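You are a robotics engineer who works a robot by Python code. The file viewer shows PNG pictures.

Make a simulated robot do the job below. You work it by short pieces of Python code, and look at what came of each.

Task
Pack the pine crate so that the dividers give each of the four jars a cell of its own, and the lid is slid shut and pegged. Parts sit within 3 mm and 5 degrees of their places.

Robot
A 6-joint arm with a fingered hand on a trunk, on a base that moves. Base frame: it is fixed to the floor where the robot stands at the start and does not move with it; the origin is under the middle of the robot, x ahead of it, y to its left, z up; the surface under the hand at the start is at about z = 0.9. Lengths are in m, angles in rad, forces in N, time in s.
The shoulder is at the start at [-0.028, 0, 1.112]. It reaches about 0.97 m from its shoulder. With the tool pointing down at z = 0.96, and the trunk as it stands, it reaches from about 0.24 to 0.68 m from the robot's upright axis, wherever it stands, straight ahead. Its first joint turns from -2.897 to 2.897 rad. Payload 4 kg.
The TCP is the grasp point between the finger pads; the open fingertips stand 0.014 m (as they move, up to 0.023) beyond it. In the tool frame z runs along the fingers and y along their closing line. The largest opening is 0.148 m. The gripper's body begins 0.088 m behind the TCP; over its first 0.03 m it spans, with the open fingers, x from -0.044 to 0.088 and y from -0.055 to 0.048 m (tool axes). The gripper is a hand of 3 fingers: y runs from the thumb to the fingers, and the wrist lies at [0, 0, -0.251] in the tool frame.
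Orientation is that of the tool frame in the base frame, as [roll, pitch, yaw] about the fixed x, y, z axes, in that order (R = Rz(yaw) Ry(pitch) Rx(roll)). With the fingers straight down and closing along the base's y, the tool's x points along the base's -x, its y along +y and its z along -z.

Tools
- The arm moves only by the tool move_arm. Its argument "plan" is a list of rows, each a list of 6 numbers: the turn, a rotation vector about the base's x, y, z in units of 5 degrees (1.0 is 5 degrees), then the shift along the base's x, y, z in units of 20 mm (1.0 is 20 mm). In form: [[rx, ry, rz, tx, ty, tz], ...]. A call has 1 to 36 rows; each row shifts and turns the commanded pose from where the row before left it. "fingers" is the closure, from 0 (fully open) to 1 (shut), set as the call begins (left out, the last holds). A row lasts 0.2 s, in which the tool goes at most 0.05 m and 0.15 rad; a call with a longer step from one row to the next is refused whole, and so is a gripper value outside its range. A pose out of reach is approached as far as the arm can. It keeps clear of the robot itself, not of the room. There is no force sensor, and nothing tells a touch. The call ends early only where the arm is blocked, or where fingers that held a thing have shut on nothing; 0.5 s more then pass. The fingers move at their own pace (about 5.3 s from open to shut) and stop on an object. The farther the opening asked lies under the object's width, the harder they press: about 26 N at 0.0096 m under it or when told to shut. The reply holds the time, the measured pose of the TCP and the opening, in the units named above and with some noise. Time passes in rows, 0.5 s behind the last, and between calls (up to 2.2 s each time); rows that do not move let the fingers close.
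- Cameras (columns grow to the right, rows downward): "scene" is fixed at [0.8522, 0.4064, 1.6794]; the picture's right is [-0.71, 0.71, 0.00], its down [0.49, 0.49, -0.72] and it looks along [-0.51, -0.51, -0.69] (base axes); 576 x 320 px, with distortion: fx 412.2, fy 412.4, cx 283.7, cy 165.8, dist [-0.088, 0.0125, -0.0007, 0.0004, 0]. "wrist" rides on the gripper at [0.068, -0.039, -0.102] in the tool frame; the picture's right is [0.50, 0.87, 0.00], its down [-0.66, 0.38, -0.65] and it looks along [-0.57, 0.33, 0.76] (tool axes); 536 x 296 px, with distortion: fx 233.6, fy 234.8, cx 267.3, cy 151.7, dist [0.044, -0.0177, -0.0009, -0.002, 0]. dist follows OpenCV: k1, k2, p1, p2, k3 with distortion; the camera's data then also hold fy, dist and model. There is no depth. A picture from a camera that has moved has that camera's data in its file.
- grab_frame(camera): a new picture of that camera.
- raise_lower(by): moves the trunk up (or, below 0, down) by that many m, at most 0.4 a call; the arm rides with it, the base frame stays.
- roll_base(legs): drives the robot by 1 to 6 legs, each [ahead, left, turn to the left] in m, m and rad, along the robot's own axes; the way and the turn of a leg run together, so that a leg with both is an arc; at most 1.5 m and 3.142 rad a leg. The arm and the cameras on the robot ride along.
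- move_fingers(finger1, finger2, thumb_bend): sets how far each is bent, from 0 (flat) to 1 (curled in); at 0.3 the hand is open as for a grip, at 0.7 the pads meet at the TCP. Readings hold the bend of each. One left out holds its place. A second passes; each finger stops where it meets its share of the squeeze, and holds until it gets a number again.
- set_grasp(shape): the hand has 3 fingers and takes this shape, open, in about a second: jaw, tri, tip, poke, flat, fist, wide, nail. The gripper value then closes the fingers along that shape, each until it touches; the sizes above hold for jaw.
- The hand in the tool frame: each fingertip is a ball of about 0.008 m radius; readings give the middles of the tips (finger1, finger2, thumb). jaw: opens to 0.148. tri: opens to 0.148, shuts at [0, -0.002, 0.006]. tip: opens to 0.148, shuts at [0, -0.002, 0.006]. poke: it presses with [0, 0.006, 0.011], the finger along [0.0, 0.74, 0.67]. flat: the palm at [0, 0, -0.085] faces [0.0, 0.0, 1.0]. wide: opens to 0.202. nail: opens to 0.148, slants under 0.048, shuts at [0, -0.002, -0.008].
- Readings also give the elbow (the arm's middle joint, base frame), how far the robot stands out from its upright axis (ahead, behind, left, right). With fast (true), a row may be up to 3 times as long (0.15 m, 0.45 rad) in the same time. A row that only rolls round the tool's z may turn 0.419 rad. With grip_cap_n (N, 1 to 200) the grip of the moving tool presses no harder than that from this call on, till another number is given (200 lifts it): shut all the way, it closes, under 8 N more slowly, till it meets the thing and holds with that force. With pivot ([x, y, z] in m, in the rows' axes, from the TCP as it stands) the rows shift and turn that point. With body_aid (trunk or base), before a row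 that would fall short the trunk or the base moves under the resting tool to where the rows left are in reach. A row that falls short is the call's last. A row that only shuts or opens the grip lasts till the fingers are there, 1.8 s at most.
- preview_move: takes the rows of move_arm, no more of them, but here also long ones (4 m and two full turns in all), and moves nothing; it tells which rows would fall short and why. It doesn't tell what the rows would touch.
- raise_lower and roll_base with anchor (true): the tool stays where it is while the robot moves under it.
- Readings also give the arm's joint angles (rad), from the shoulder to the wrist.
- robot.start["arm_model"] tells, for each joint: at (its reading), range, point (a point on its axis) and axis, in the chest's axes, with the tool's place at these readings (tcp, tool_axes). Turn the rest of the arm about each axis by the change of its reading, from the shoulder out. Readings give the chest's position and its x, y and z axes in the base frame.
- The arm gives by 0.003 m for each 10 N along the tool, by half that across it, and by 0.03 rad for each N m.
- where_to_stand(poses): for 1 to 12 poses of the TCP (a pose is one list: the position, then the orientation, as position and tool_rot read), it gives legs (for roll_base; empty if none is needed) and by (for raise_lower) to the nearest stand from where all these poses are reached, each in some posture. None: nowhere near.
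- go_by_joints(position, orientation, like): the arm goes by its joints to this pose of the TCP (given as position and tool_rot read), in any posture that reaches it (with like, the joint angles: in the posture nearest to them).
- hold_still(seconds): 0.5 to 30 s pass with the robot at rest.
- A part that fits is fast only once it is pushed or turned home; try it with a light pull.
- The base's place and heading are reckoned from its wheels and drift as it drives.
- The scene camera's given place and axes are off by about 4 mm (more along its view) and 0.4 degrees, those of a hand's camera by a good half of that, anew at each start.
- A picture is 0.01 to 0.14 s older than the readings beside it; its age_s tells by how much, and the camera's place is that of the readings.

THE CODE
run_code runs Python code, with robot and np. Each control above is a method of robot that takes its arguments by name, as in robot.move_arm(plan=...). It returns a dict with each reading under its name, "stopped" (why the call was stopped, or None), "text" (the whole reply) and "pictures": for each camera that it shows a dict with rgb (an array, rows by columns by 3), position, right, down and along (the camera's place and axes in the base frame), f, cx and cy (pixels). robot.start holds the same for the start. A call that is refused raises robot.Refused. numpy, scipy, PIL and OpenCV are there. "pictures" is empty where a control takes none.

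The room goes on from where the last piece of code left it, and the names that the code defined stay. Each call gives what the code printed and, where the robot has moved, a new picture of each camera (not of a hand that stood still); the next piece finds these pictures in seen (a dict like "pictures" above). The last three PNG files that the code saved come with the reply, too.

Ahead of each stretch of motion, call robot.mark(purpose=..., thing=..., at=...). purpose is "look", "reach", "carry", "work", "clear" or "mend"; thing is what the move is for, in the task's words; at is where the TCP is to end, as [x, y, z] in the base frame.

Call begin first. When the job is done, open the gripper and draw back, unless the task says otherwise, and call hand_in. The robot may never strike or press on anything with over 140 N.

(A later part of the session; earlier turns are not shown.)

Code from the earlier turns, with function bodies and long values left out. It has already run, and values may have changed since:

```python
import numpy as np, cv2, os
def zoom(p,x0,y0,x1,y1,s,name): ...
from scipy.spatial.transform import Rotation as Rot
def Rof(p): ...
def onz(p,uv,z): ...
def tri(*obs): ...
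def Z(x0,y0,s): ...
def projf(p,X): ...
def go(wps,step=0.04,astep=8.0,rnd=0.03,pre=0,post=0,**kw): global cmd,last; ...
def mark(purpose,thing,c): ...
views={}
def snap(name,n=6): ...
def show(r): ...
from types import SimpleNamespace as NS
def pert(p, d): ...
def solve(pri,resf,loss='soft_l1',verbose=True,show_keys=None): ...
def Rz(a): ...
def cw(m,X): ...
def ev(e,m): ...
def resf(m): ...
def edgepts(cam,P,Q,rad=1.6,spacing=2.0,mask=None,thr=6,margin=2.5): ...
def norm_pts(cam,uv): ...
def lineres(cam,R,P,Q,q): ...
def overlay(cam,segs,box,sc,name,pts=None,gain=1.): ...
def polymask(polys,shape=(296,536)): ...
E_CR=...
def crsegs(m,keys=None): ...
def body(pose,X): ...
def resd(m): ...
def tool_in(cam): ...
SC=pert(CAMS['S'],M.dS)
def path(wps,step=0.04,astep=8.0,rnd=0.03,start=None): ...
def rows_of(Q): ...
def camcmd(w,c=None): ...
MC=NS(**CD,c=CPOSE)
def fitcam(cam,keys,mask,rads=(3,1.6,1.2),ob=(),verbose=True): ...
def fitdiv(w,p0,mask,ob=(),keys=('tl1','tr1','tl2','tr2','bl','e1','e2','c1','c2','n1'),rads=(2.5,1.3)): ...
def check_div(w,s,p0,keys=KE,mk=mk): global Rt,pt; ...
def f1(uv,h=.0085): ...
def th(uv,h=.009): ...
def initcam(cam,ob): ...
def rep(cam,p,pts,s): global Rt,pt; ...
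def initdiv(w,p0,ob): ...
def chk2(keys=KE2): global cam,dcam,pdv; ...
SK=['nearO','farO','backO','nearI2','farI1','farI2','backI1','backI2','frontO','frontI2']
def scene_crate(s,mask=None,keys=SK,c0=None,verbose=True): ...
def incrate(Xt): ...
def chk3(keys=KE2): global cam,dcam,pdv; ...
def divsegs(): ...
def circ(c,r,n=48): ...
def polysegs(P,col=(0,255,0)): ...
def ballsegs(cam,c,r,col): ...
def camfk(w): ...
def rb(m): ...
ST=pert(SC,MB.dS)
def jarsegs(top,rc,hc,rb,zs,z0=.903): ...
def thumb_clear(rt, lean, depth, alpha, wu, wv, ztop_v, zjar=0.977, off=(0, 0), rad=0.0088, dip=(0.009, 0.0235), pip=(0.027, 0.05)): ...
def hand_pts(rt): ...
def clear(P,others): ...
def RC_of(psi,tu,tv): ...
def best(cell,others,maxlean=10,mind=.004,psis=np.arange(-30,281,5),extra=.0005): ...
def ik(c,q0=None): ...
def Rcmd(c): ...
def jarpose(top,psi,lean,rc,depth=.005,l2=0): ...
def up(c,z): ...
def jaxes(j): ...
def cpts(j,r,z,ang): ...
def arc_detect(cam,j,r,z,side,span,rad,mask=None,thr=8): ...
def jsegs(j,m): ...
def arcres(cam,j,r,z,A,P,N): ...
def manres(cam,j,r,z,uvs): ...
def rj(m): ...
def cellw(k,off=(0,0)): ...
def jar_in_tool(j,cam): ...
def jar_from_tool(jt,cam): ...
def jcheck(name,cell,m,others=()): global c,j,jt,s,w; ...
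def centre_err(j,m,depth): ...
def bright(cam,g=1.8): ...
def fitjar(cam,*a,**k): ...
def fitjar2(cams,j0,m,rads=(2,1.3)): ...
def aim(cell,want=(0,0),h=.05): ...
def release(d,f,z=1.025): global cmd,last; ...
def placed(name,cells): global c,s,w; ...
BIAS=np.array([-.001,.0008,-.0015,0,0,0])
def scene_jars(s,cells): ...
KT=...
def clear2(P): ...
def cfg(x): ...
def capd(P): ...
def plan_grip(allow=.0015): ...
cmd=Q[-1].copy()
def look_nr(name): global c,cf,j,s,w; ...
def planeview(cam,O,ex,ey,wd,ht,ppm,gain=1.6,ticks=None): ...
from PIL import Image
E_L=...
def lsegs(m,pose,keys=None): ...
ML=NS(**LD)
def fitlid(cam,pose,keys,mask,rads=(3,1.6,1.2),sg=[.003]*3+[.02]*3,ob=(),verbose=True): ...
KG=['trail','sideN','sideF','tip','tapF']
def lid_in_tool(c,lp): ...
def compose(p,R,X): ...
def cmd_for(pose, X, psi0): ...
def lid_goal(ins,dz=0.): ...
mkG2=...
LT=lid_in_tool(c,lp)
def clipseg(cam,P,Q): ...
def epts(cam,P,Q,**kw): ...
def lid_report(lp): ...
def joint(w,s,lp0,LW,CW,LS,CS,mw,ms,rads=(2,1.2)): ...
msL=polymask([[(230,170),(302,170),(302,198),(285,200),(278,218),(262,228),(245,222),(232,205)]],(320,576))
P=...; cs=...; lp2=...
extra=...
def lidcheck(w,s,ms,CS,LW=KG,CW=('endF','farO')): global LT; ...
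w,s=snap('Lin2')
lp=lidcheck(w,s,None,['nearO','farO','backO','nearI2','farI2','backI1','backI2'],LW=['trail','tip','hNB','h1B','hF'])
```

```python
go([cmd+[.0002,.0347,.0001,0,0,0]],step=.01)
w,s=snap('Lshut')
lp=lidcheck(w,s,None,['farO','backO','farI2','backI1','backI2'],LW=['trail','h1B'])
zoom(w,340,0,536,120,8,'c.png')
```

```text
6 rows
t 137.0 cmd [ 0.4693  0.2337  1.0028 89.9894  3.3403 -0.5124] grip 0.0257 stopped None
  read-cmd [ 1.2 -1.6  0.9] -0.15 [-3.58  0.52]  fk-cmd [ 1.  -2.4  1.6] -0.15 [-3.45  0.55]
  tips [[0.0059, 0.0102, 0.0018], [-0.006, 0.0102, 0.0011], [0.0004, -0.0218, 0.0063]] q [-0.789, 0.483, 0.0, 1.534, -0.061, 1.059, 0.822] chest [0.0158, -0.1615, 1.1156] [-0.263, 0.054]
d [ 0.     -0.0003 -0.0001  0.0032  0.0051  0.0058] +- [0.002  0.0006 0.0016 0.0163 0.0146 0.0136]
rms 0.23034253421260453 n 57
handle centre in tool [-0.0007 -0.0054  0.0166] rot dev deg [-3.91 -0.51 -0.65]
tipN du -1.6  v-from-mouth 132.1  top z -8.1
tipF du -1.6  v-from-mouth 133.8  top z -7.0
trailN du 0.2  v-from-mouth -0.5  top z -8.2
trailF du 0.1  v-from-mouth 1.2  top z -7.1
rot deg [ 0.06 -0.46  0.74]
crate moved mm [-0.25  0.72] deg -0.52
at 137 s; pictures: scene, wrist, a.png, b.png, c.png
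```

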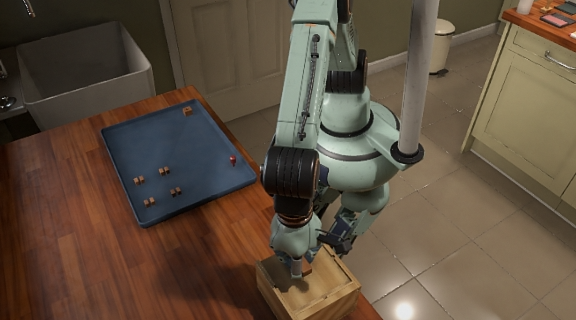

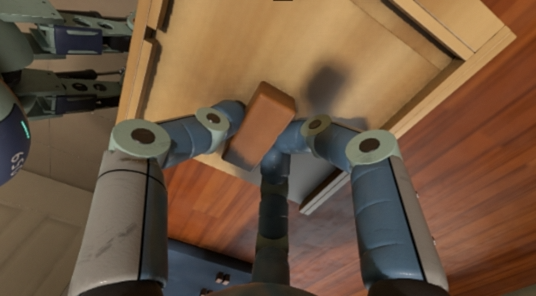

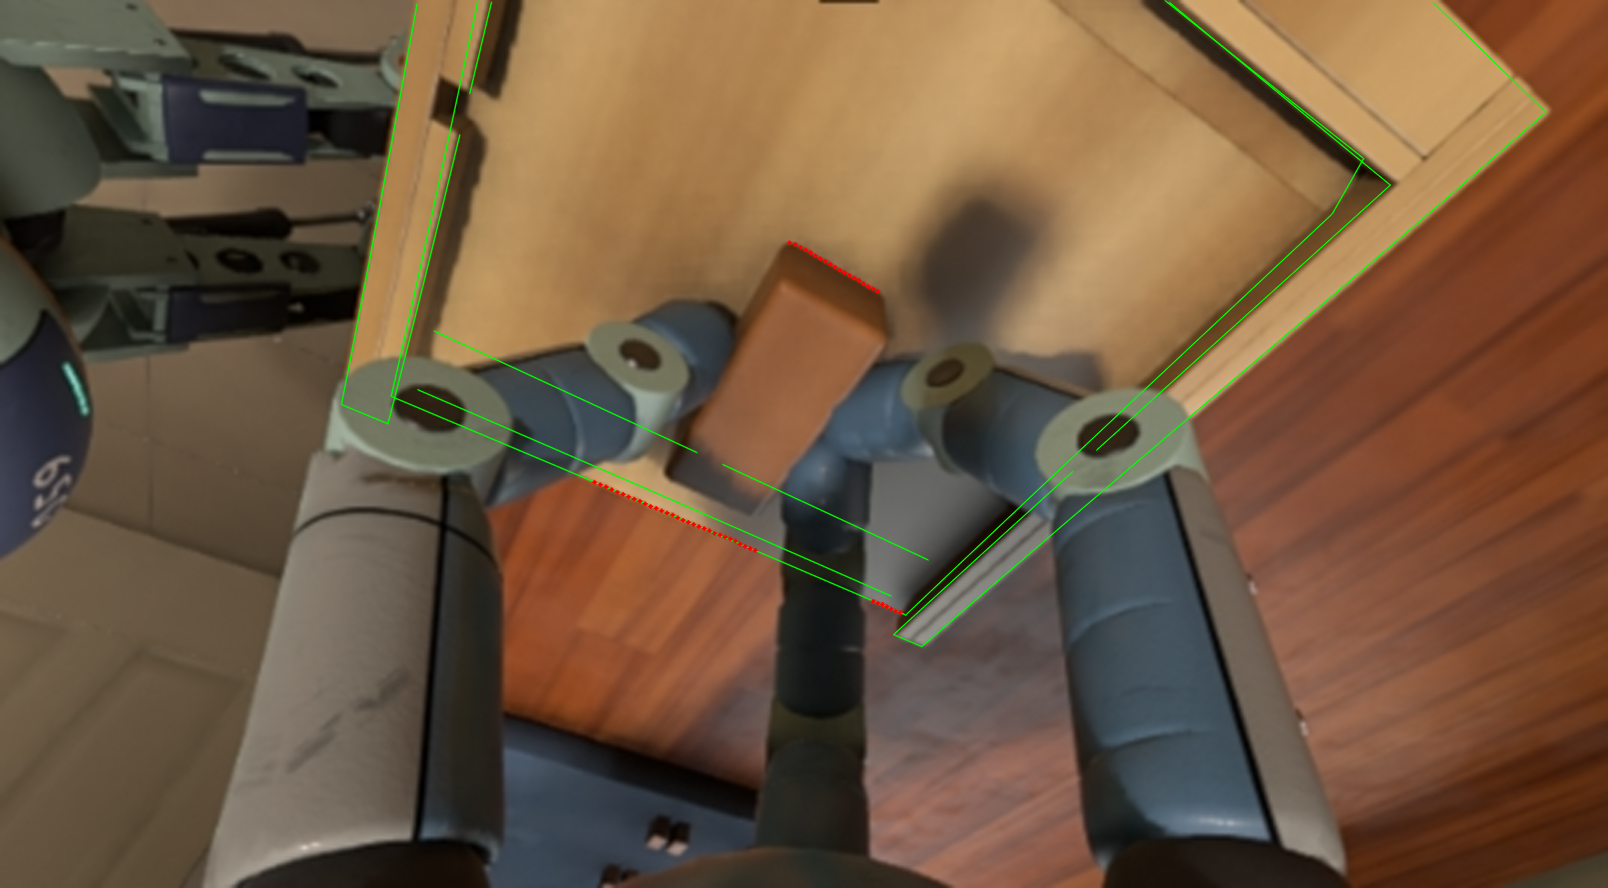

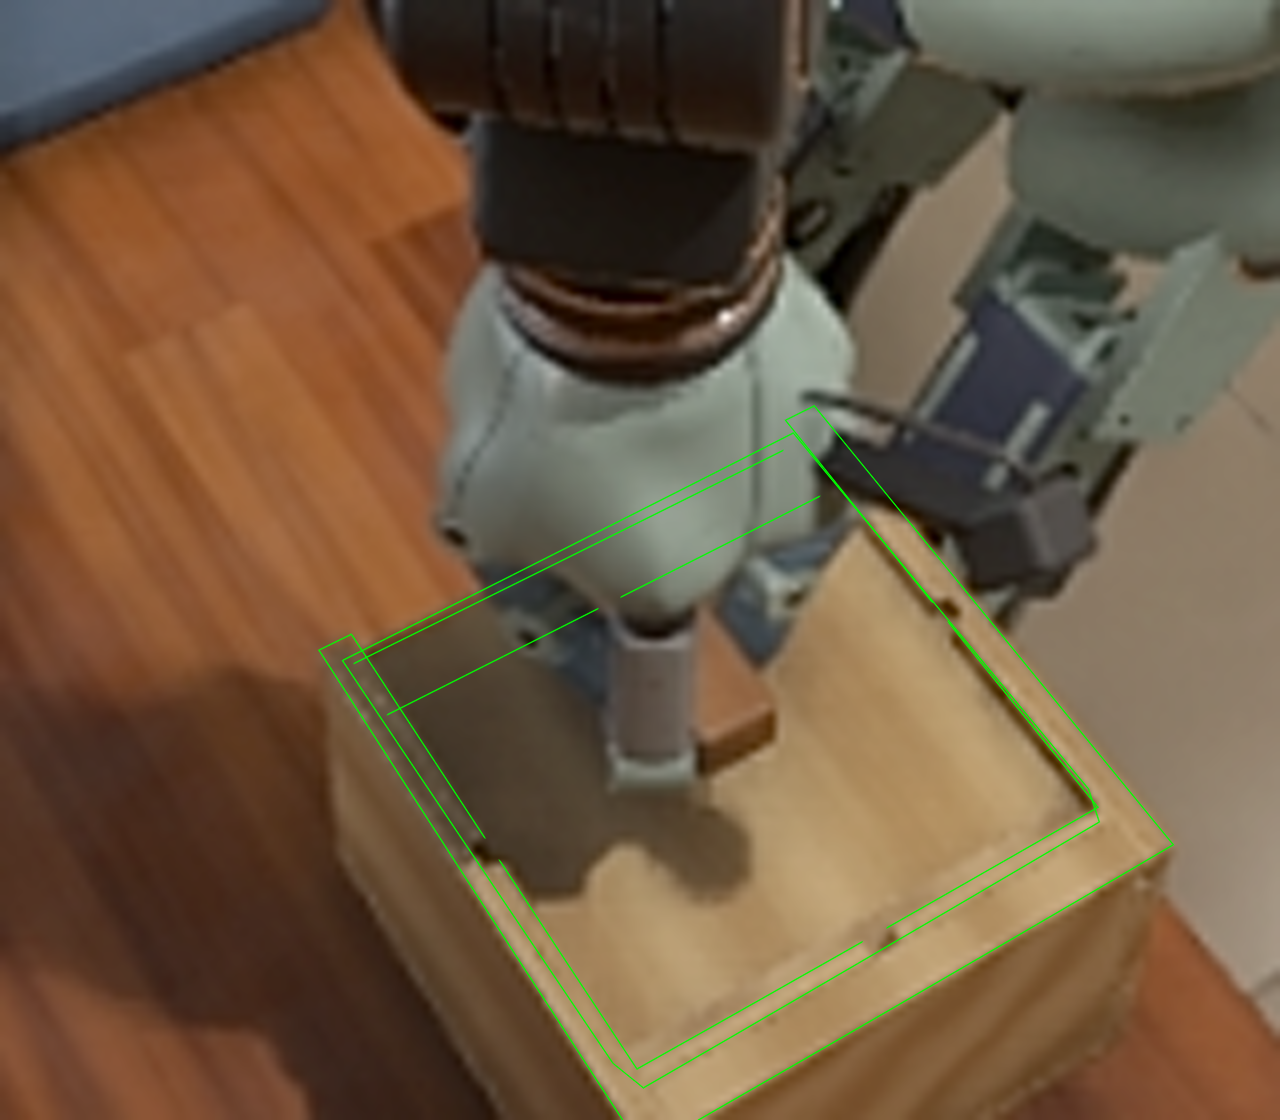

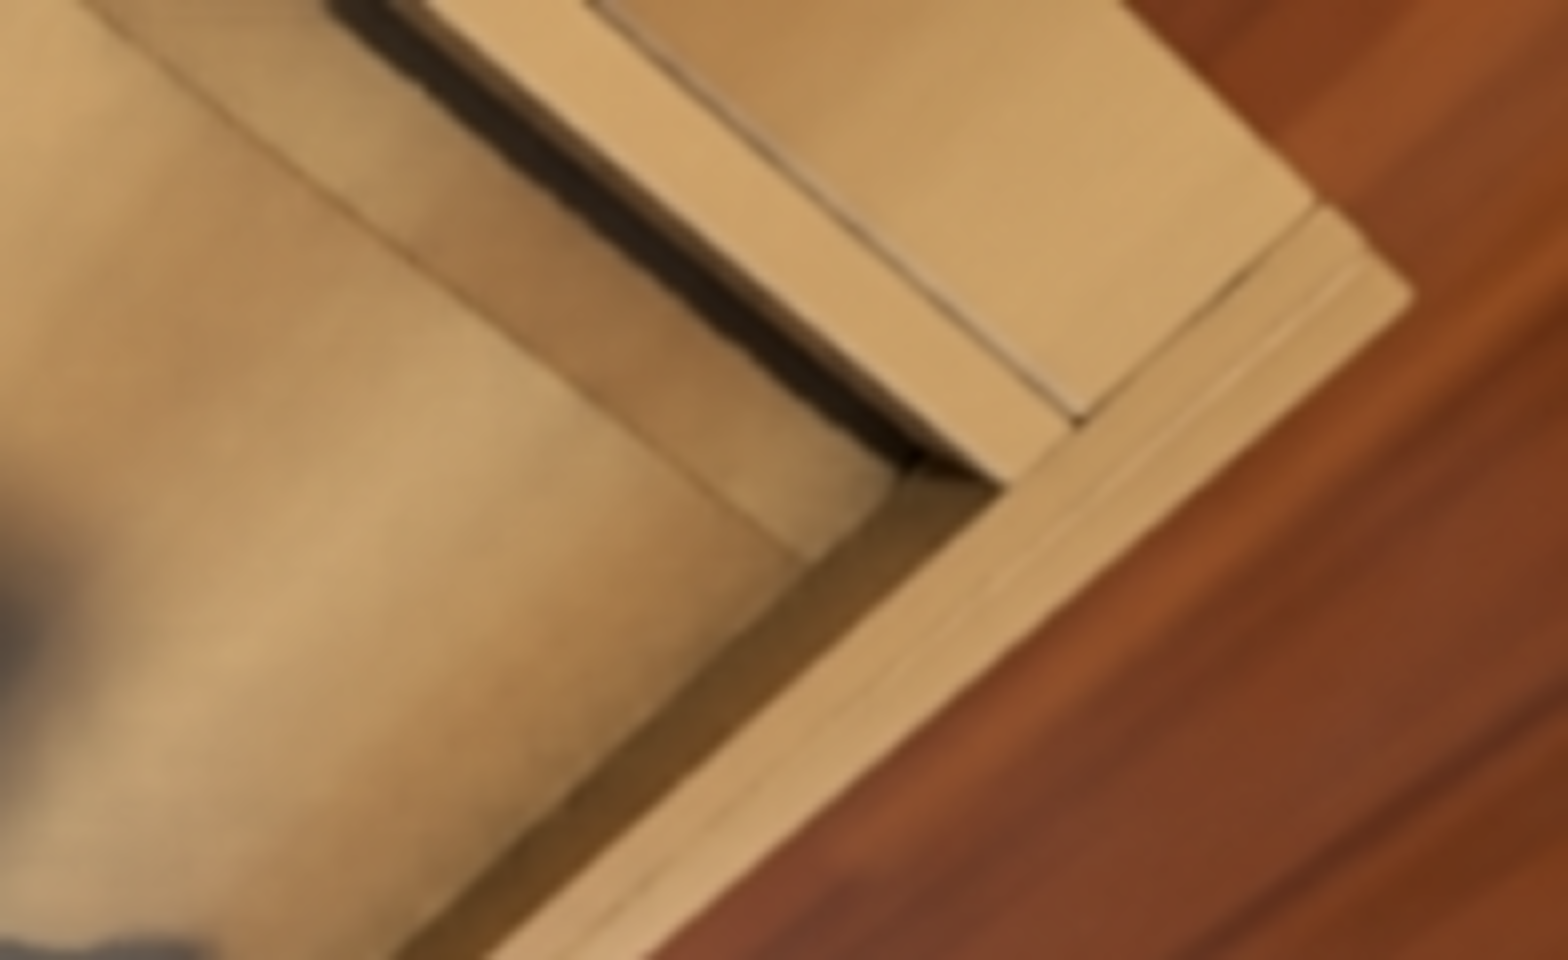

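```python
def fitcam2(cam,keys,mask,rads=(3,1.6,1.2),sg=[.002]*3+[.004]*3,verbose=True):
    d=np.zeros(6)
    for rad in rads:
        c=pert(cam,d);ED=[]
        for e in keys:
            P,Q=crsegs(MC,[e])[0] if isinstance(e,str) else cw(MC,e);p=epts(c,P,Q,mask=mask,rad=rad)
            if len(p):ED.append((e,P,Q,p,norm_pts(c,p)))
        def f(m):
            c=pert(cam,m.d);R=Rof(c)
            return np.concatenate([lineres(c,R,P,Q,q)/.25/max(1,np.sqrt(len(q)/8)) for e,P,Q,p,q in ED])
        m,res=solve({'d':(np.zeros(6),np.array(sg))},f,verbose=verbose and rad==rads[-1]);d=m.d
    return pert(cam,d),np.concatenate([e[3] for e in ED])
c,pts=fitcam2(camfk(w),['nearO','farO','backO','endF'],mkG2)
cl=lambda X:(np.array(X)-MC.c[:3])@Rz(MC.c[3])
p=epts(c,*lsegs(ML,lid_goal(ML.L),['trail'])[0],mask=mkG2,rad=2)
print(np.array([cl(onz(c,q,MC.c[2]-.008)) for q in p[::5]])*1e3, MC.B)
z=Z(340,0,8)
print([cl(onz(c,z(*q),MC.c[2]-.008)) for q in[(90,8),(805,560)]],[cl(onz(c,z(*q),MC.c[2])) for q in[(425,3),(1003,490)]])
# crate shift in the scene camera
def shift(a,b,box):
    x0,y0,x1,y1=box;g=lambda k:views[k][1]['rgb'][y0:y1,x0:x1].astype(np.float32).mean(2)
    W=np.eye(2,3,dtype=np.float32);cc,W=cv2.findTransformECC(g(a),g(b),W,cv2.MOTION_TRANSLATION,(3,100,1e-6),None,1);return W[:,2].round(3),round(cc,3)
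for a,b in[('Lmouth','Lin'),('Lin','Lin2'),('Lin2','Lshut')]:print(a,b,shift(a,b,(345,284,366,312)),shift(a,b,(270,305,294,320)))
print(projf(SC,cw(MC,[[0,.07,0],[0,.071,0]])))
```

```text
d [-0.0009 -0.0004 -0.001  -0.0009 -0.0058  0.0002] +- [0.0005 0.0003 0.0002 0.0016 0.0031 0.0013]
rms 0.2253488422308043 n 168
[[-21.279  -74.5567  -8.    ]
 [-14.1966 -74.5363  -8.    ]
 [ -7.0977 -74.6779  -8.    ]
 [ -0.0173 -74.6269  -8.    ]
 [  7.0442 -74.4704  -8.    ]
 [ 14.0805 -74.2155  -8.    ]
 [ 21.227  -74.5619  -8.    ]
 [ 63.7948 -74.7407  -8.    ]] 0.07483744775986667
[array([ 0.0052,  0.0498, -0.008 ]), array([ 0.0638,  0.05  , -0.008 ])] [array([0.0172, 0.058 , 0.    ]), array([0.0636, 0.0578, 0.    ])]
Lmouth Lin (array([ 0.008, -0.007], dtype=float32), 1.0) (array([0.013, 0.   ], dtype=float32), 1.0)
Lin Lin2 (array([0.05 , 0.065], dtype=float32), 0.997) (array([0.377, 0.506], dtype=float32), 0.975)
Lin2 Lshut (array([0.041, 0.116], dtype=float32), 0.993) (array([ 0.113, -0.136], dtype=float32), 0.872)
[[327.6912 301.6085]
 [328.0092 302.0411]]
at 137 s; pictures: none, as the robot has not moved
```

```python
pg=np.array([.417,-.181,.925]);ims=[]
for k,(wv,sv) in views.items():
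    if 'r' not in wv: continue
    c=camfk(wv);uv=projf(c,pg)[0]
    if 5<uv[0]<531 and 5<uv[1]<291:
        d=np.linalg.norm(c['position']-pg);px=wv['rgb'][int(uv[1]),int(uv[0])].astype(int)
        if d<.36 and px[0]>1.6*px[1]:
            print(k,uv.round(),round(d,3));h=int(max(10,5/d*1.2))
            im=cv2.getRectSubPix(bright(wv,1.3)['rgb'],(2*h,2*h),tuple(map(float,uv)));im=cv2.resize(im,(440,440),interpolation=cv2.INTER_CUBIC);cv2.putText(im,k,(5,20),0,.7,(0,255,0));ims.append(im)
while len(ims)%4:ims.append(0*ims[0])
Image.fromarray(np.vstack([np.hstack(ims[i:i+4]) for i in range(0,len(ims),4)])).save('a.png')
zoom(bright(s,1.4),222,148,245,172,36,'b.png')
```

```text
j3pre [345.  65.] 0.168
j3grip [347.  63.] 0.168
at 137 s; pictures: a.png, b.png
```

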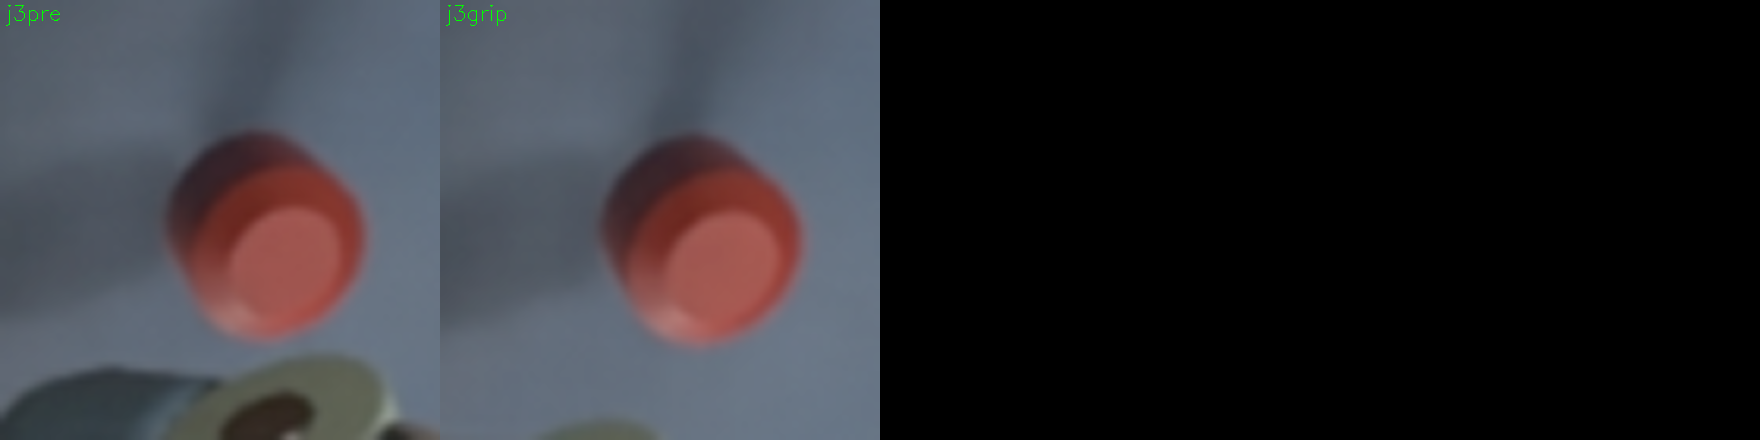

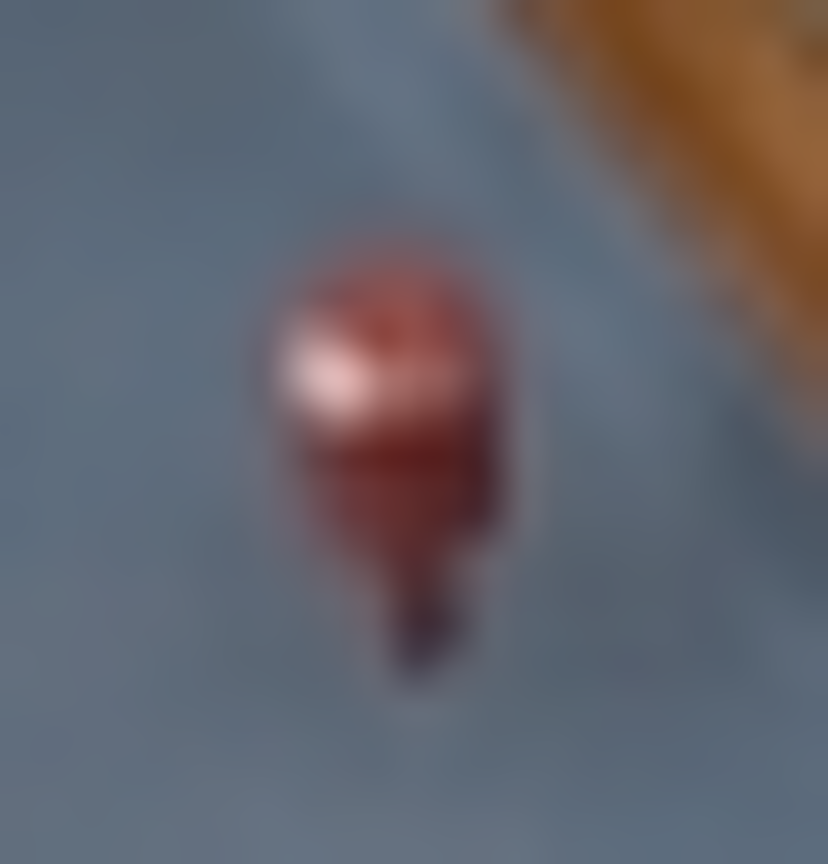

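```python
c3=camfk(views['j3pre'][0]);uv=projf(c3,pg)[0];d=np.linalg.norm(c3['position']-pg);h=int(5/d*1.2)
top3=uv+(np.array([285,262])-219.5)*2*h/440
z=Z(222,148,36);print(top3,tri((c3,top3),(ST,z(395,315))),onz(ST,z(420,675),.903))
pg=tri((c3,top3),(ST,z(395,315)))[0]-[0,0,.012];ims=[]
for k,(wv,sv) in views.items():
    if 'r' not in wv: continue
    c=camfk(wv);uv=projf(c,pg)[0]
    if 2<uv[0]<533 and 0<uv[1]<293:
        d=np.linalg.norm(c['position']-pg);px=wv['rgb'][int(uv[1]),int(uv[0])].astype(int)
        if px[0]>1.3*px[1] and px[2]>.75*px[1]:
            print(k,uv.round(),round(d,3));h=int(max(10,5/d*1.2))
            im=cv2.getRectSubPix(bright(wv,1.3)['rgb'],(2*h,2*h),tuple(map(float,uv)));im=cv2.resize(im,(440,440),interpolation=cv2.INTER_CUBIC);cv2.putText(im,k,(5,20),0,.7,(0,255,0));ims.append(im)
while len(ims)%4:ims.append(0*ims[0])
Image.fromarray(np.vstack([np.hstack(ims[i:i+4]) for i in range(0,len(ims),4)])).save('a.png')
```

```text
[355.1146  71.3333] (array([ 0.4171, -0.1772,  0.9383]), [0.0001, 0.0001]) [ 0.4189 -0.1763  0.903 ]
d2crate [475. 216.] 0.529
d2mouth [480. 223.] 0.523
d2level [480. 212.] 0.525
d2level2 [480. 215.] 0.526
d2in [492. 230.] 0.515
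d2down [516. 262.] 0.5
d2rel [516. 262.] 0.499
j2crate [324. 283.] 0.586
j4pre [445.   9.] 0.165
j4grip [445.   9.] 0.166
j3pre [351.  66.] 0.168
j3grip [354.  65.] 0.168
j3crate [  4. 156.] 0.503
at 137 s; pictures: a.png
```

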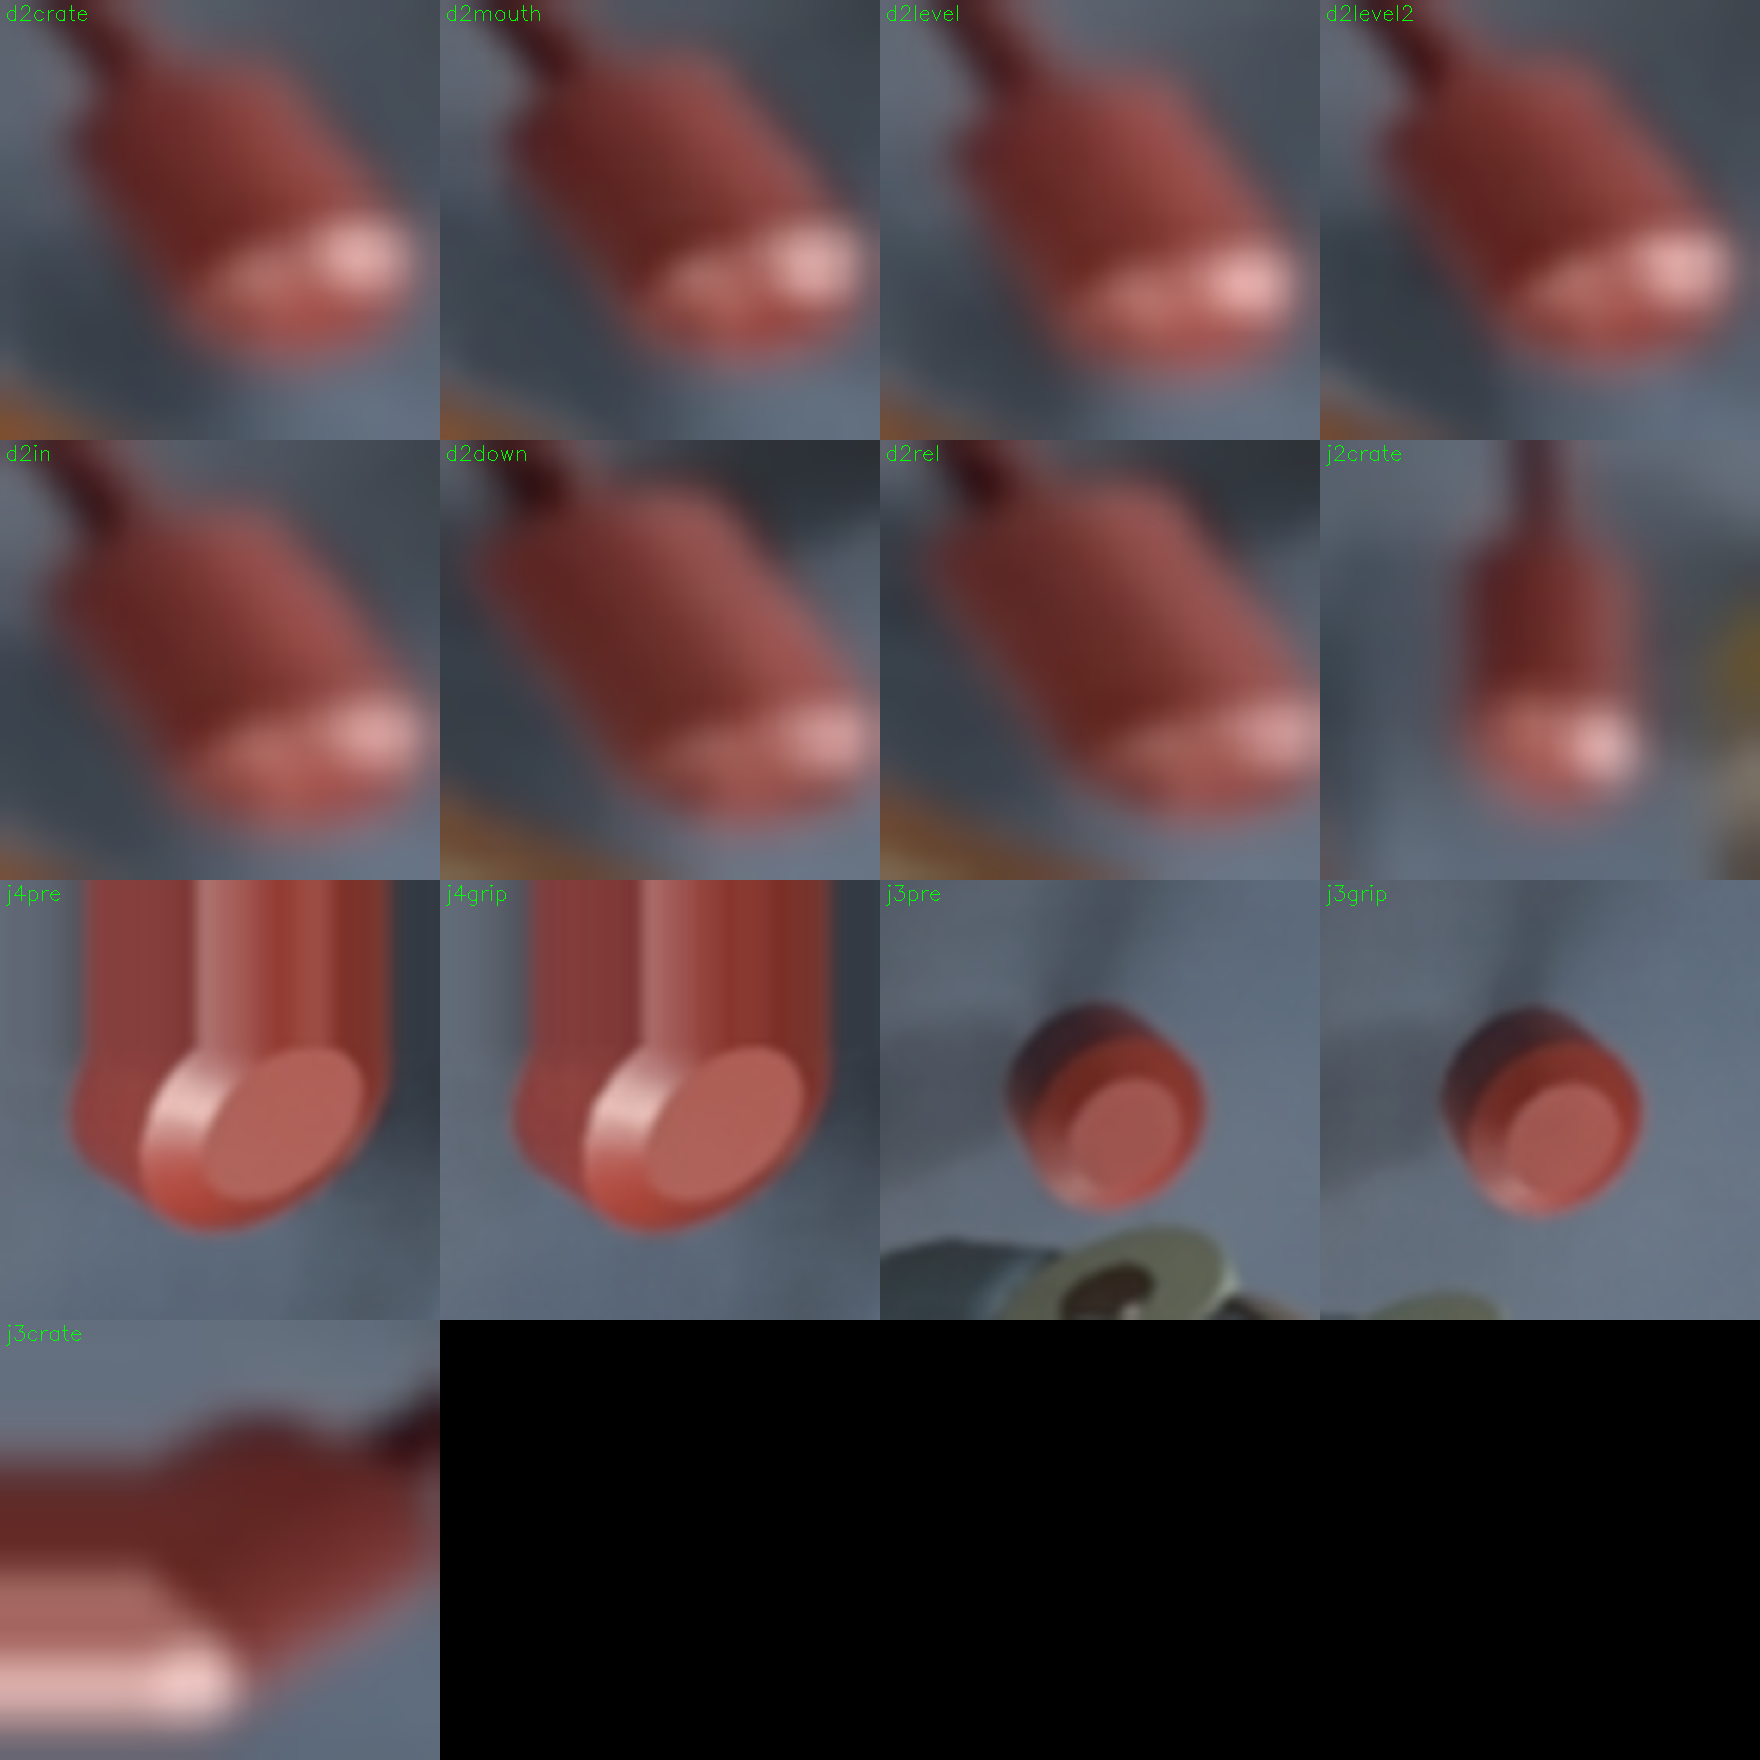

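```python
mark('clear','lid',up(cmd,1.035))
Q=np.r_[[cmd,cmd+[0,0,.0004,0,0,0],cmd+[0,0,.0012,0,0,0],cmd+[0,0,.0025,0,0,0]],path([up(cmd,1.035)],0.025,start=cmd+[0,0,.0025,0,0,0])[1:]]
last=robot.move_arm(plan=rows_of(Q),fingers=.70);cmd=Q[-1].copy();show(last)
w,s=snap('Lrel')
GP=np.array([.4171,-.1772,.938,143,0,0])
if last['stopped'] is None and last['grip_width']>.04:
    mark('reach','peg',GP)
    go([[.46,.15,1.04,100,2,0],[.418,-.165,1.005,143,0,0],up(GP+BIAS,.964)],rnd=[.04,.035])
    w,s=snap('Ppre')
zoom(views['Lrel'][0],0,0,536,296,3,'a.png')
zoom(w,200,40,340,190,7,'b.png')
zoom(bright(s,1.3),245,225,370,320,10,'c.png')
```

```text
t 139.4 cmd [ 0.4693  0.2337  1.035  89.9894  3.3403 -0.5124] grip 0.0438 stopped None
  read-cmd [ 0.9 -2.   0.3] -0.09 [-3.41  0.58]  fk-cmd [ 1.4 -0.9  1.2] -0.07 [-3.36  0.72]
  tips [[0.0259, 0.0146, 0.0064], [-0.0258, 0.0153, 0.0055], [0.0, -0.0299, 0.0056]] q [-0.796, 0.45, 0.0, 1.492, -0.058, 1.131, 0.822] chest [0.0158, -0.1613, 1.1155] [-0.263, 0.054]
14 rows
t 142.5 cmd [  0.4161  -0.1764   0.964  143.       0.       0.    ] grip 0.0439 stopped None
  read-cmd [ 1.8 -2.5  1. ] 0.24 [0.12 0.16]  fk-cmd [ 1.2 -2.2 -0.2] 0.23 [0.06 0.2 ]
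  tips [[0.0259, 0.0146, 0.0064], [-0.0258, 0.0153, 0.0055], [0.0, -0.0299, 0.0056]] q [0.089, 0.03, 0.0, 2.349, 0.028, 0.618, -1.037] chest [0.0159, -0.1614, 1.1155] [-0.263, 0.054]
at 143 s; pictures: scene, wrist, a.png, b.png, c.png
```

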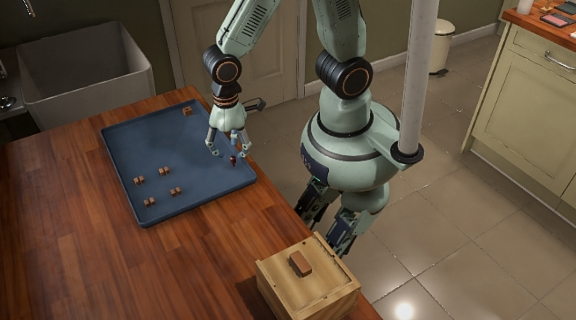

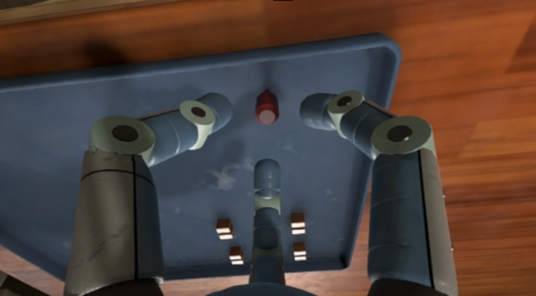

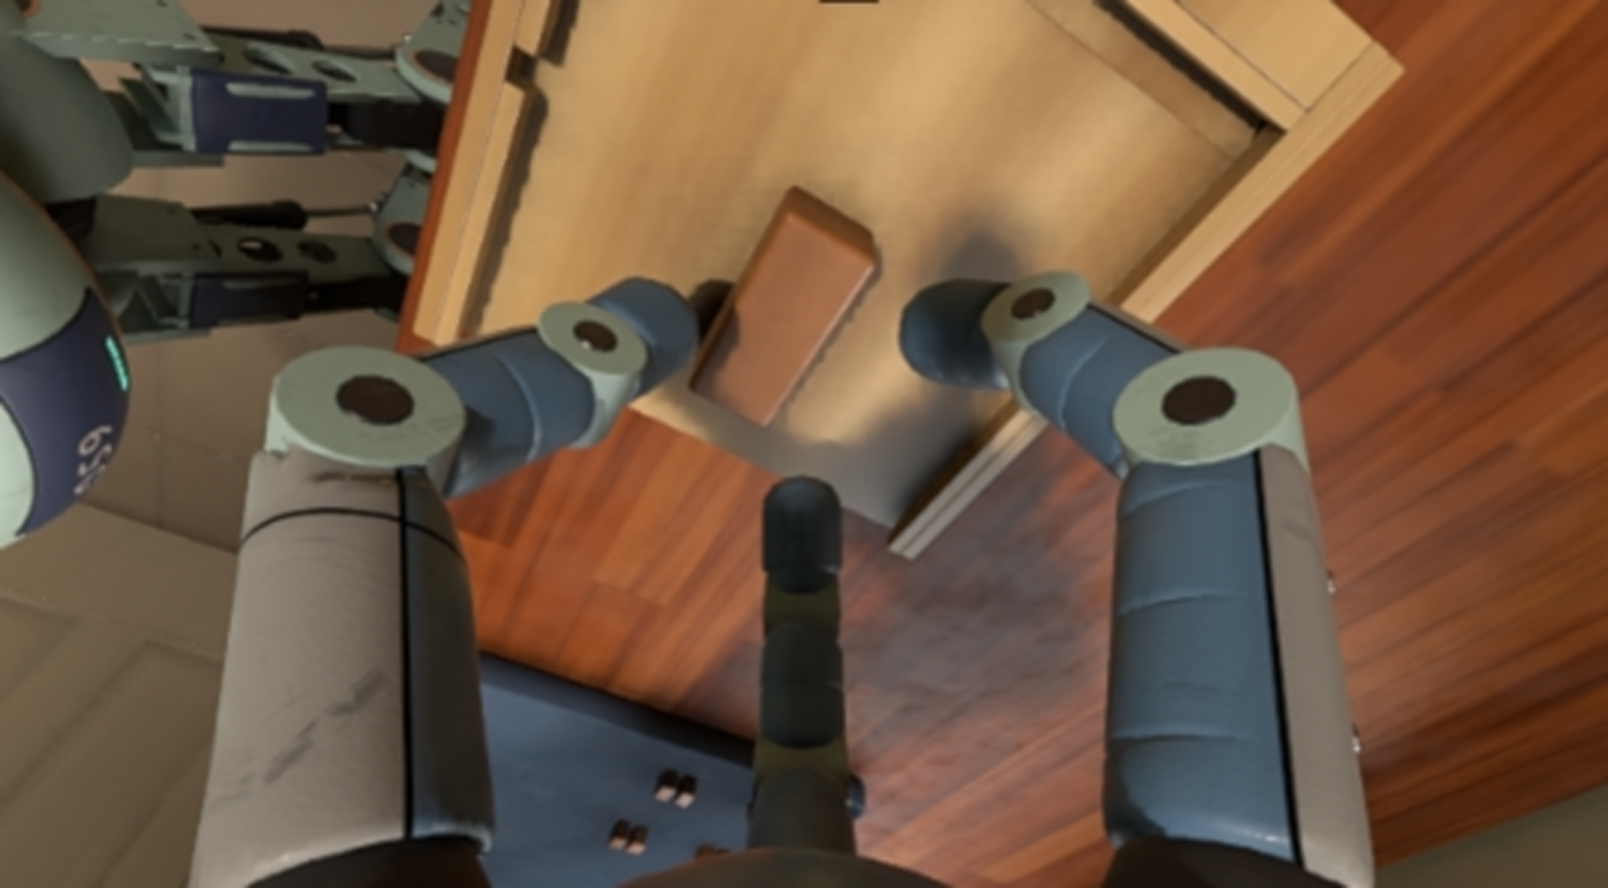

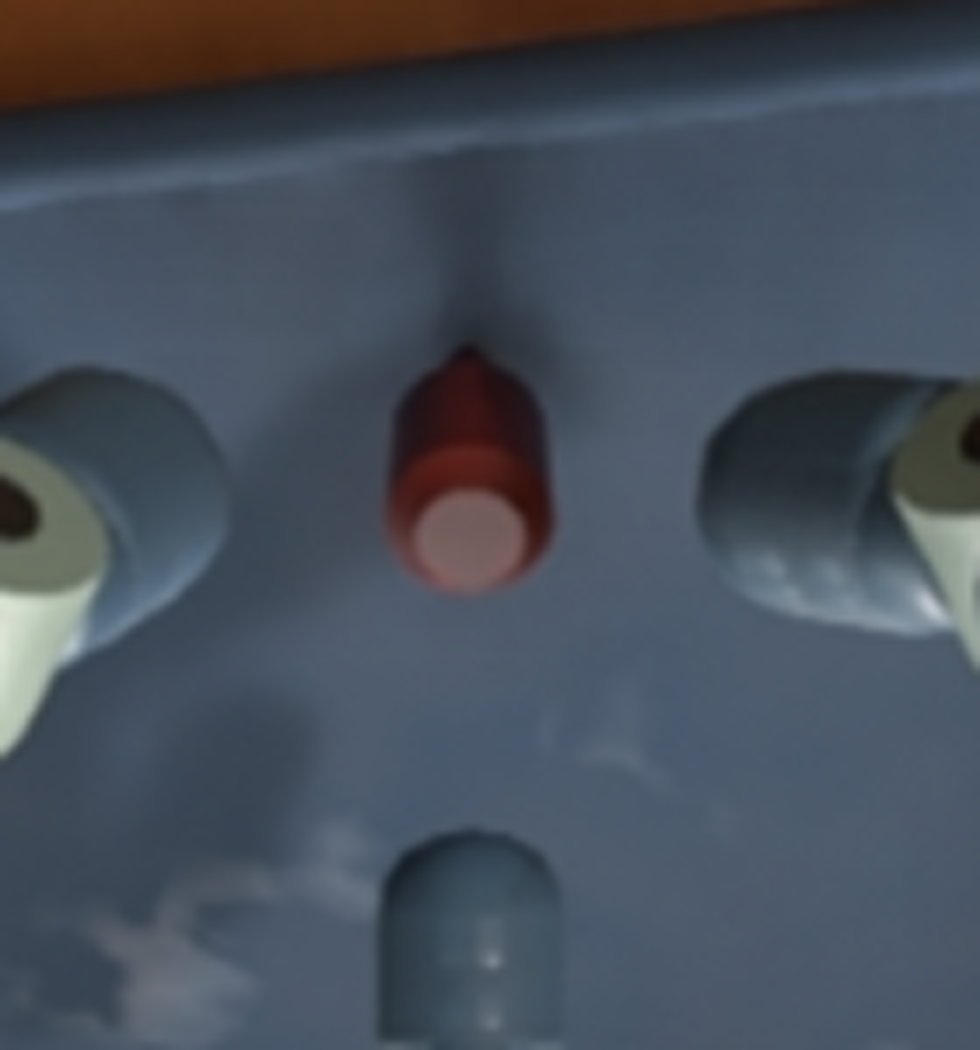

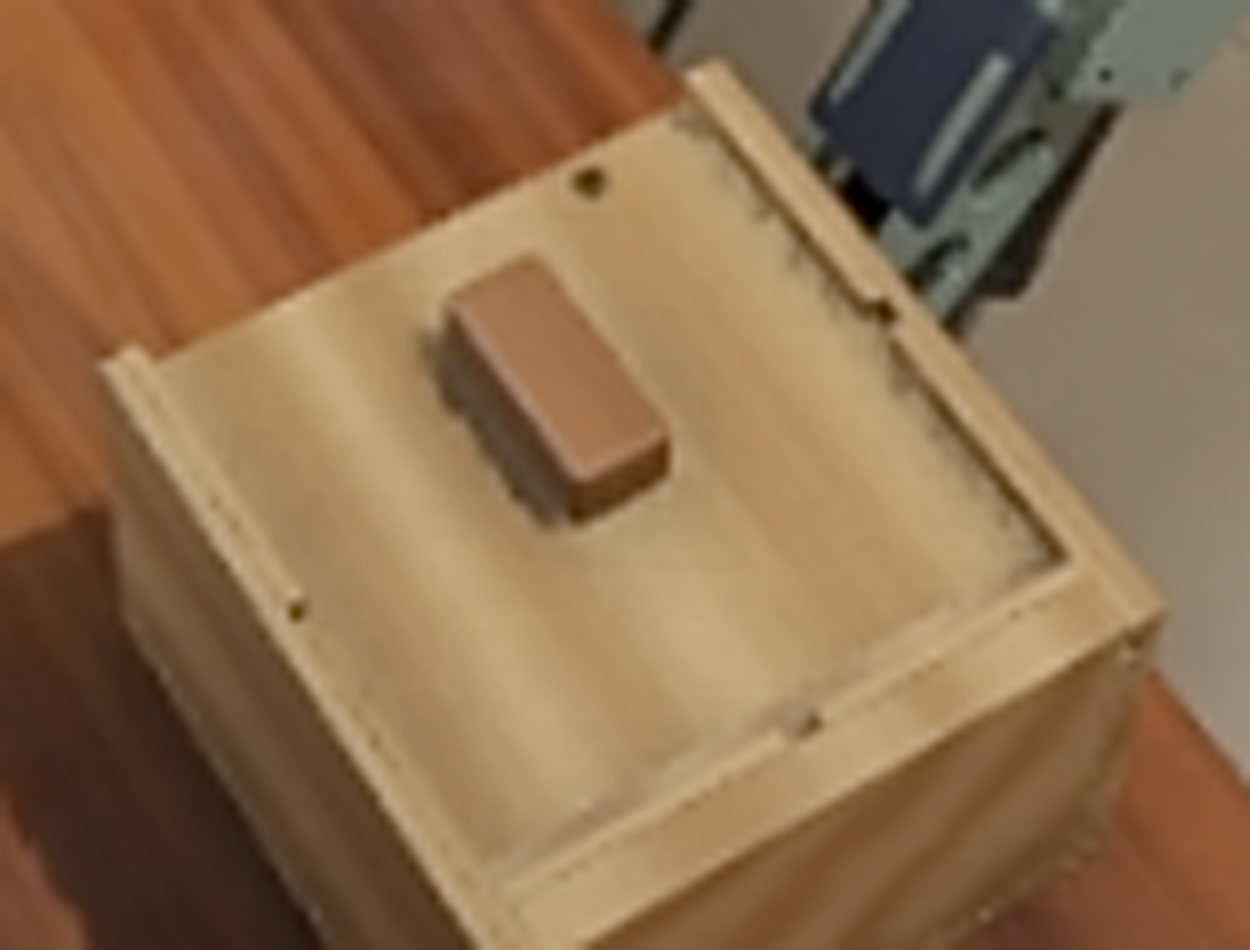

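```python
PD=dict(rt=.005,R=.008,hc=.003,H=.022,rs=.0025,Lp=.036,ht=.003,rp=.0012)
ANG=np.linspace(0,2*np.pi,72,endpoint=False)
def pring(pose,r,z): return body(pose,np.c_[r*np.cos(ANG),r*np.sin(ANG),z+0*ANG])
from scipy.spatial import ConvexHull
def hull(P): return P[ConvexHull(P).vertices]
def pcurves(cam,m,pose):
    pr=lambda r,z:projf(cam,pring(pose,r,z));top=pr(m.rt,0)
    return {'top':hull(top),'head':hull(np.r_[top,pr(m.R,-m.hc),pr(m.R,-m.H)]),'shaft':hull(np.r_[pr(m.rs,-m.H),pr(m.rs,-m.Lp+m.ht),pr(m.rp,-m.Lp)])}
def sdist(poly,p):
    t=np.roll(poly,-1,0)-poly;n=t[:,::-1]*[1,-1]/np.linalg.norm(t,axis=1)[:,None]
    return ((p[:,None]-poly)*n).sum(2).max(1)
def curvepts(cam,poly,rad,keep=None,sp=1.2,thr=6,imf=None):
    im=(cam['rgb'].astype(np.float32) if imf is None else imf);P=np.r_[poly,poly[:1]];sl=np.r_[0,np.cumsum(np.linalg.norm(np.diff(P,axis=0),axis=1))]
    at=lambda t:np.stack([np.interp(t%sl[-1],sl,P[:,k]) for k in(0,1)],-1);ts=np.arange(0,sl[-1],sp);p=at(ts);tg=at(ts+.7)-at(ts-.7);tg/=np.linalg.norm(tg,axis=1)[:,None];nr=tg[:,::-1]*[1,-1]
    ss=np.arange(-rad,rad+.01,.1);out=[];ok=np.ones(len(p),bool) if keep is None else keep(p)
    for pi,ni,o_ in zip(p,nr,ok):
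        if not o_ or not(2<pi[0]<im.shape[1]-3 and 2<pi[1]<im.shape[0]-3):continue
        def prof(o):
            q=(pi+(ss+o)[:,None]*ni)[:,None].astype(np.float32);return cv2.remap(im,q[...,0],q[...,1],cv2.INTER_CUBIC).reshape(len(ss),-1)
        g=np.linalg.norm(prof(.6)-prof(-.6),axis=1);k=g.argmax()
        if k<2 or k>len(ss)-3 or g[k]<thr:continue
        wv=np.clip(g-.7*g[k],0,None)*(abs(ss-ss[k])<.9);out.append(pi+(wv@ss/wv.sum())*ni)
    return np.array(out).reshape(-1,2)
def pegedges(cam,m,pose,parts,rad,mask=None):
    cv_=pcurves(cam,m,pose);h,wd=cam['rgb'].shape[:2]
    free=lambda p:np.ones(len(p),bool) if mask is None else ~mask[np.clip(p[:,1].round().astype(int),0,h-1),np.clip(p[:,0].round().astype(int),0,wd-1)]
    keep={'top':lambda p:(sdist(cv_['head'],p)<-1.5)&free(p),'head':lambda p:(sdist(cv_['shaft'],p)>1.2)&((sdist(cv_['top'],p)>1.5)|('top' not in parts))&free(p),'shaft':lambda p:(sdist(cv_['head'],p)>1.)&free(p)}
    return {k:curvepts(cam,cv_[k],rad,keep[k]) for k in parts}
def pegover(cam,m,pose,pts=None,size=600,h=None,gain=1.3,extra=()):
    cv_=pcurves(cam,m,pose);A=np.r_[cv_['head'],cv_['shaft']];ctr=((A.max(0)+A.min(0))/2).round();h=h or int(np.ptp(A,axis=0).max()*.75)
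    im=cv2.getRectSubPix(bright(cam,gain)['rgb'],(2*h+1,2*h+1),tuple(map(float,ctr)));sc=size/(2*h+1);im=cv2.resize(im,(size,size),interpolation=cv2.INTER_CUBIC);f=lambda uv:(((uv-ctr+h+.5)*sc-.5)*16).astype(np.int32)
    for p in list(cv_.values()):cv2.polylines(im,[f(p)],True,(0,255,0),1,cv2.LINE_AA,4)
    for p in extra:cv2.polylines(im,[f(p)],True,(0,255,255),1,cv2.LINE_AA,4)
    if pts:
        for p in np.concatenate(list(pts.values())):cv2.circle(im,tuple(map(int,f(p))),28,(255,255,0),-1,cv2.LINE_AA,4)
    return im
cP=camfk(views['Ppre'][0]);print(tri((c3,top3),(cP,Z(200,40,7)(470,540))))
VP={'Ppre':['top','head','shaft'],'j3pre':['top','head'],'j4pre':['top','head'],'d2crate':['head','shaft'],'d2down':['head','shaft'],'j2crate':['head','shaft']}
CP={k:camfk(views[k][0]) for k in VP};p0=tri((c3,top3),(cP,Z(200,40,7)(470,540)))[0]
m=NS(**PD,p=p0,**{'d'+k:np.zeros(6) for k in VP})
for rad in(2.5,1.6,1.2):
    ED={k:pegedges(pert(CP[k],getattr(m,'d'+k)),m,np.r_[m.p,0,0,0],VP[k],rad) for k in VP}
    def f(m):
        out=[]
        for k in VP:
            cv_=pcurves(pert(CP[k],getattr(m,'d'+k)),m,np.r_[m.p,0,0,0])
            out+=[sdist(cv_[e],p)/.5 for e,p in ED[k].items() if len(p)]
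        return np.concatenate(out+[[(m.p[2]-m.Lp-.903)/.0007]])
    pri={k:(v,.003 if k in('H','Lp') else .001) for k,v in PD.items()};pri['p']=(p0,np.array([.004]*3))
    for k in VP:pri['d'+k]=(np.zeros(6),np.array([.0005]*3+[.002]*3)*(.3 if k=='Ppre' else 1))
    m,res=solve(pri,f,verbose=rad<1.3)
MP=NS(**{k:getattr(m,k) for k in PD});PP=np.r_[m.p,0,0,0]
ims=[pegover(pert(CP[k],getattr(m,'d'+k)),MP,PP,ED[k]) for k in VP]
Image.fromarray(np.vstack([np.hstack(ims[:3]),np.hstack(ims[3:])])).save('a.png')
```

```text
(array([ 0.4167, -0.1779,  0.9403]), [0.0, 0.0])
rt 0.005 +- 0.0
R 0.0079 +- 0.0
hc 0.0029 +- 0.0001
H 0.0192 +- 0.0002
rs 0.0021 +- 0.0001
Lp 0.0354 +- 0.0004
ht 0.0032 +- 0.001
rp 0.0018 +- 0.0002
p [ 0.4178 -0.178   0.9381] +- [0.0003 0.0002 0.0004]
dPpre [-0.      0.0001  0.      0.0002  0.      0.0001] +- [0.0001 0.0002 0.0001 0.0006 0.0006 0.0006]
dj3pre [ 0.0003 -0.0005 -0.0001 -0.0014 -0.0007 -0.0004] +- [0.0003 0.0004 0.0004 0.0019 0.0017 0.002 ]
dj4pre [-0.0001 -0.0002 -0.0009 -0.0002  0.0005  0.0002] +- [0.0004 0.0003 0.0006 0.0017 0.0018 0.002 ]
dd2crate [-0.0001 -0.      0.0002 -0.0024  0.0005 -0.0009] +- [0.0005 0.0005 0.0005 0.0013 0.0019 0.0013]
dd2down [-0.0001 -0.      0.0002 -0.0028 -0.0006 -0.0007] +- [0.0005 0.0005 0.0005 0.0013 0.0019 0.0011]
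dj2crate [ 0.     -0.0001  0.0001 -0.0014 -0.0001  0.0002] +- [0.0005 0.0005 0.0005 0.0011 0.0018 0.0012]
rms 0.4416221707101866 n 461
at 143 s; pictures: a.png
```

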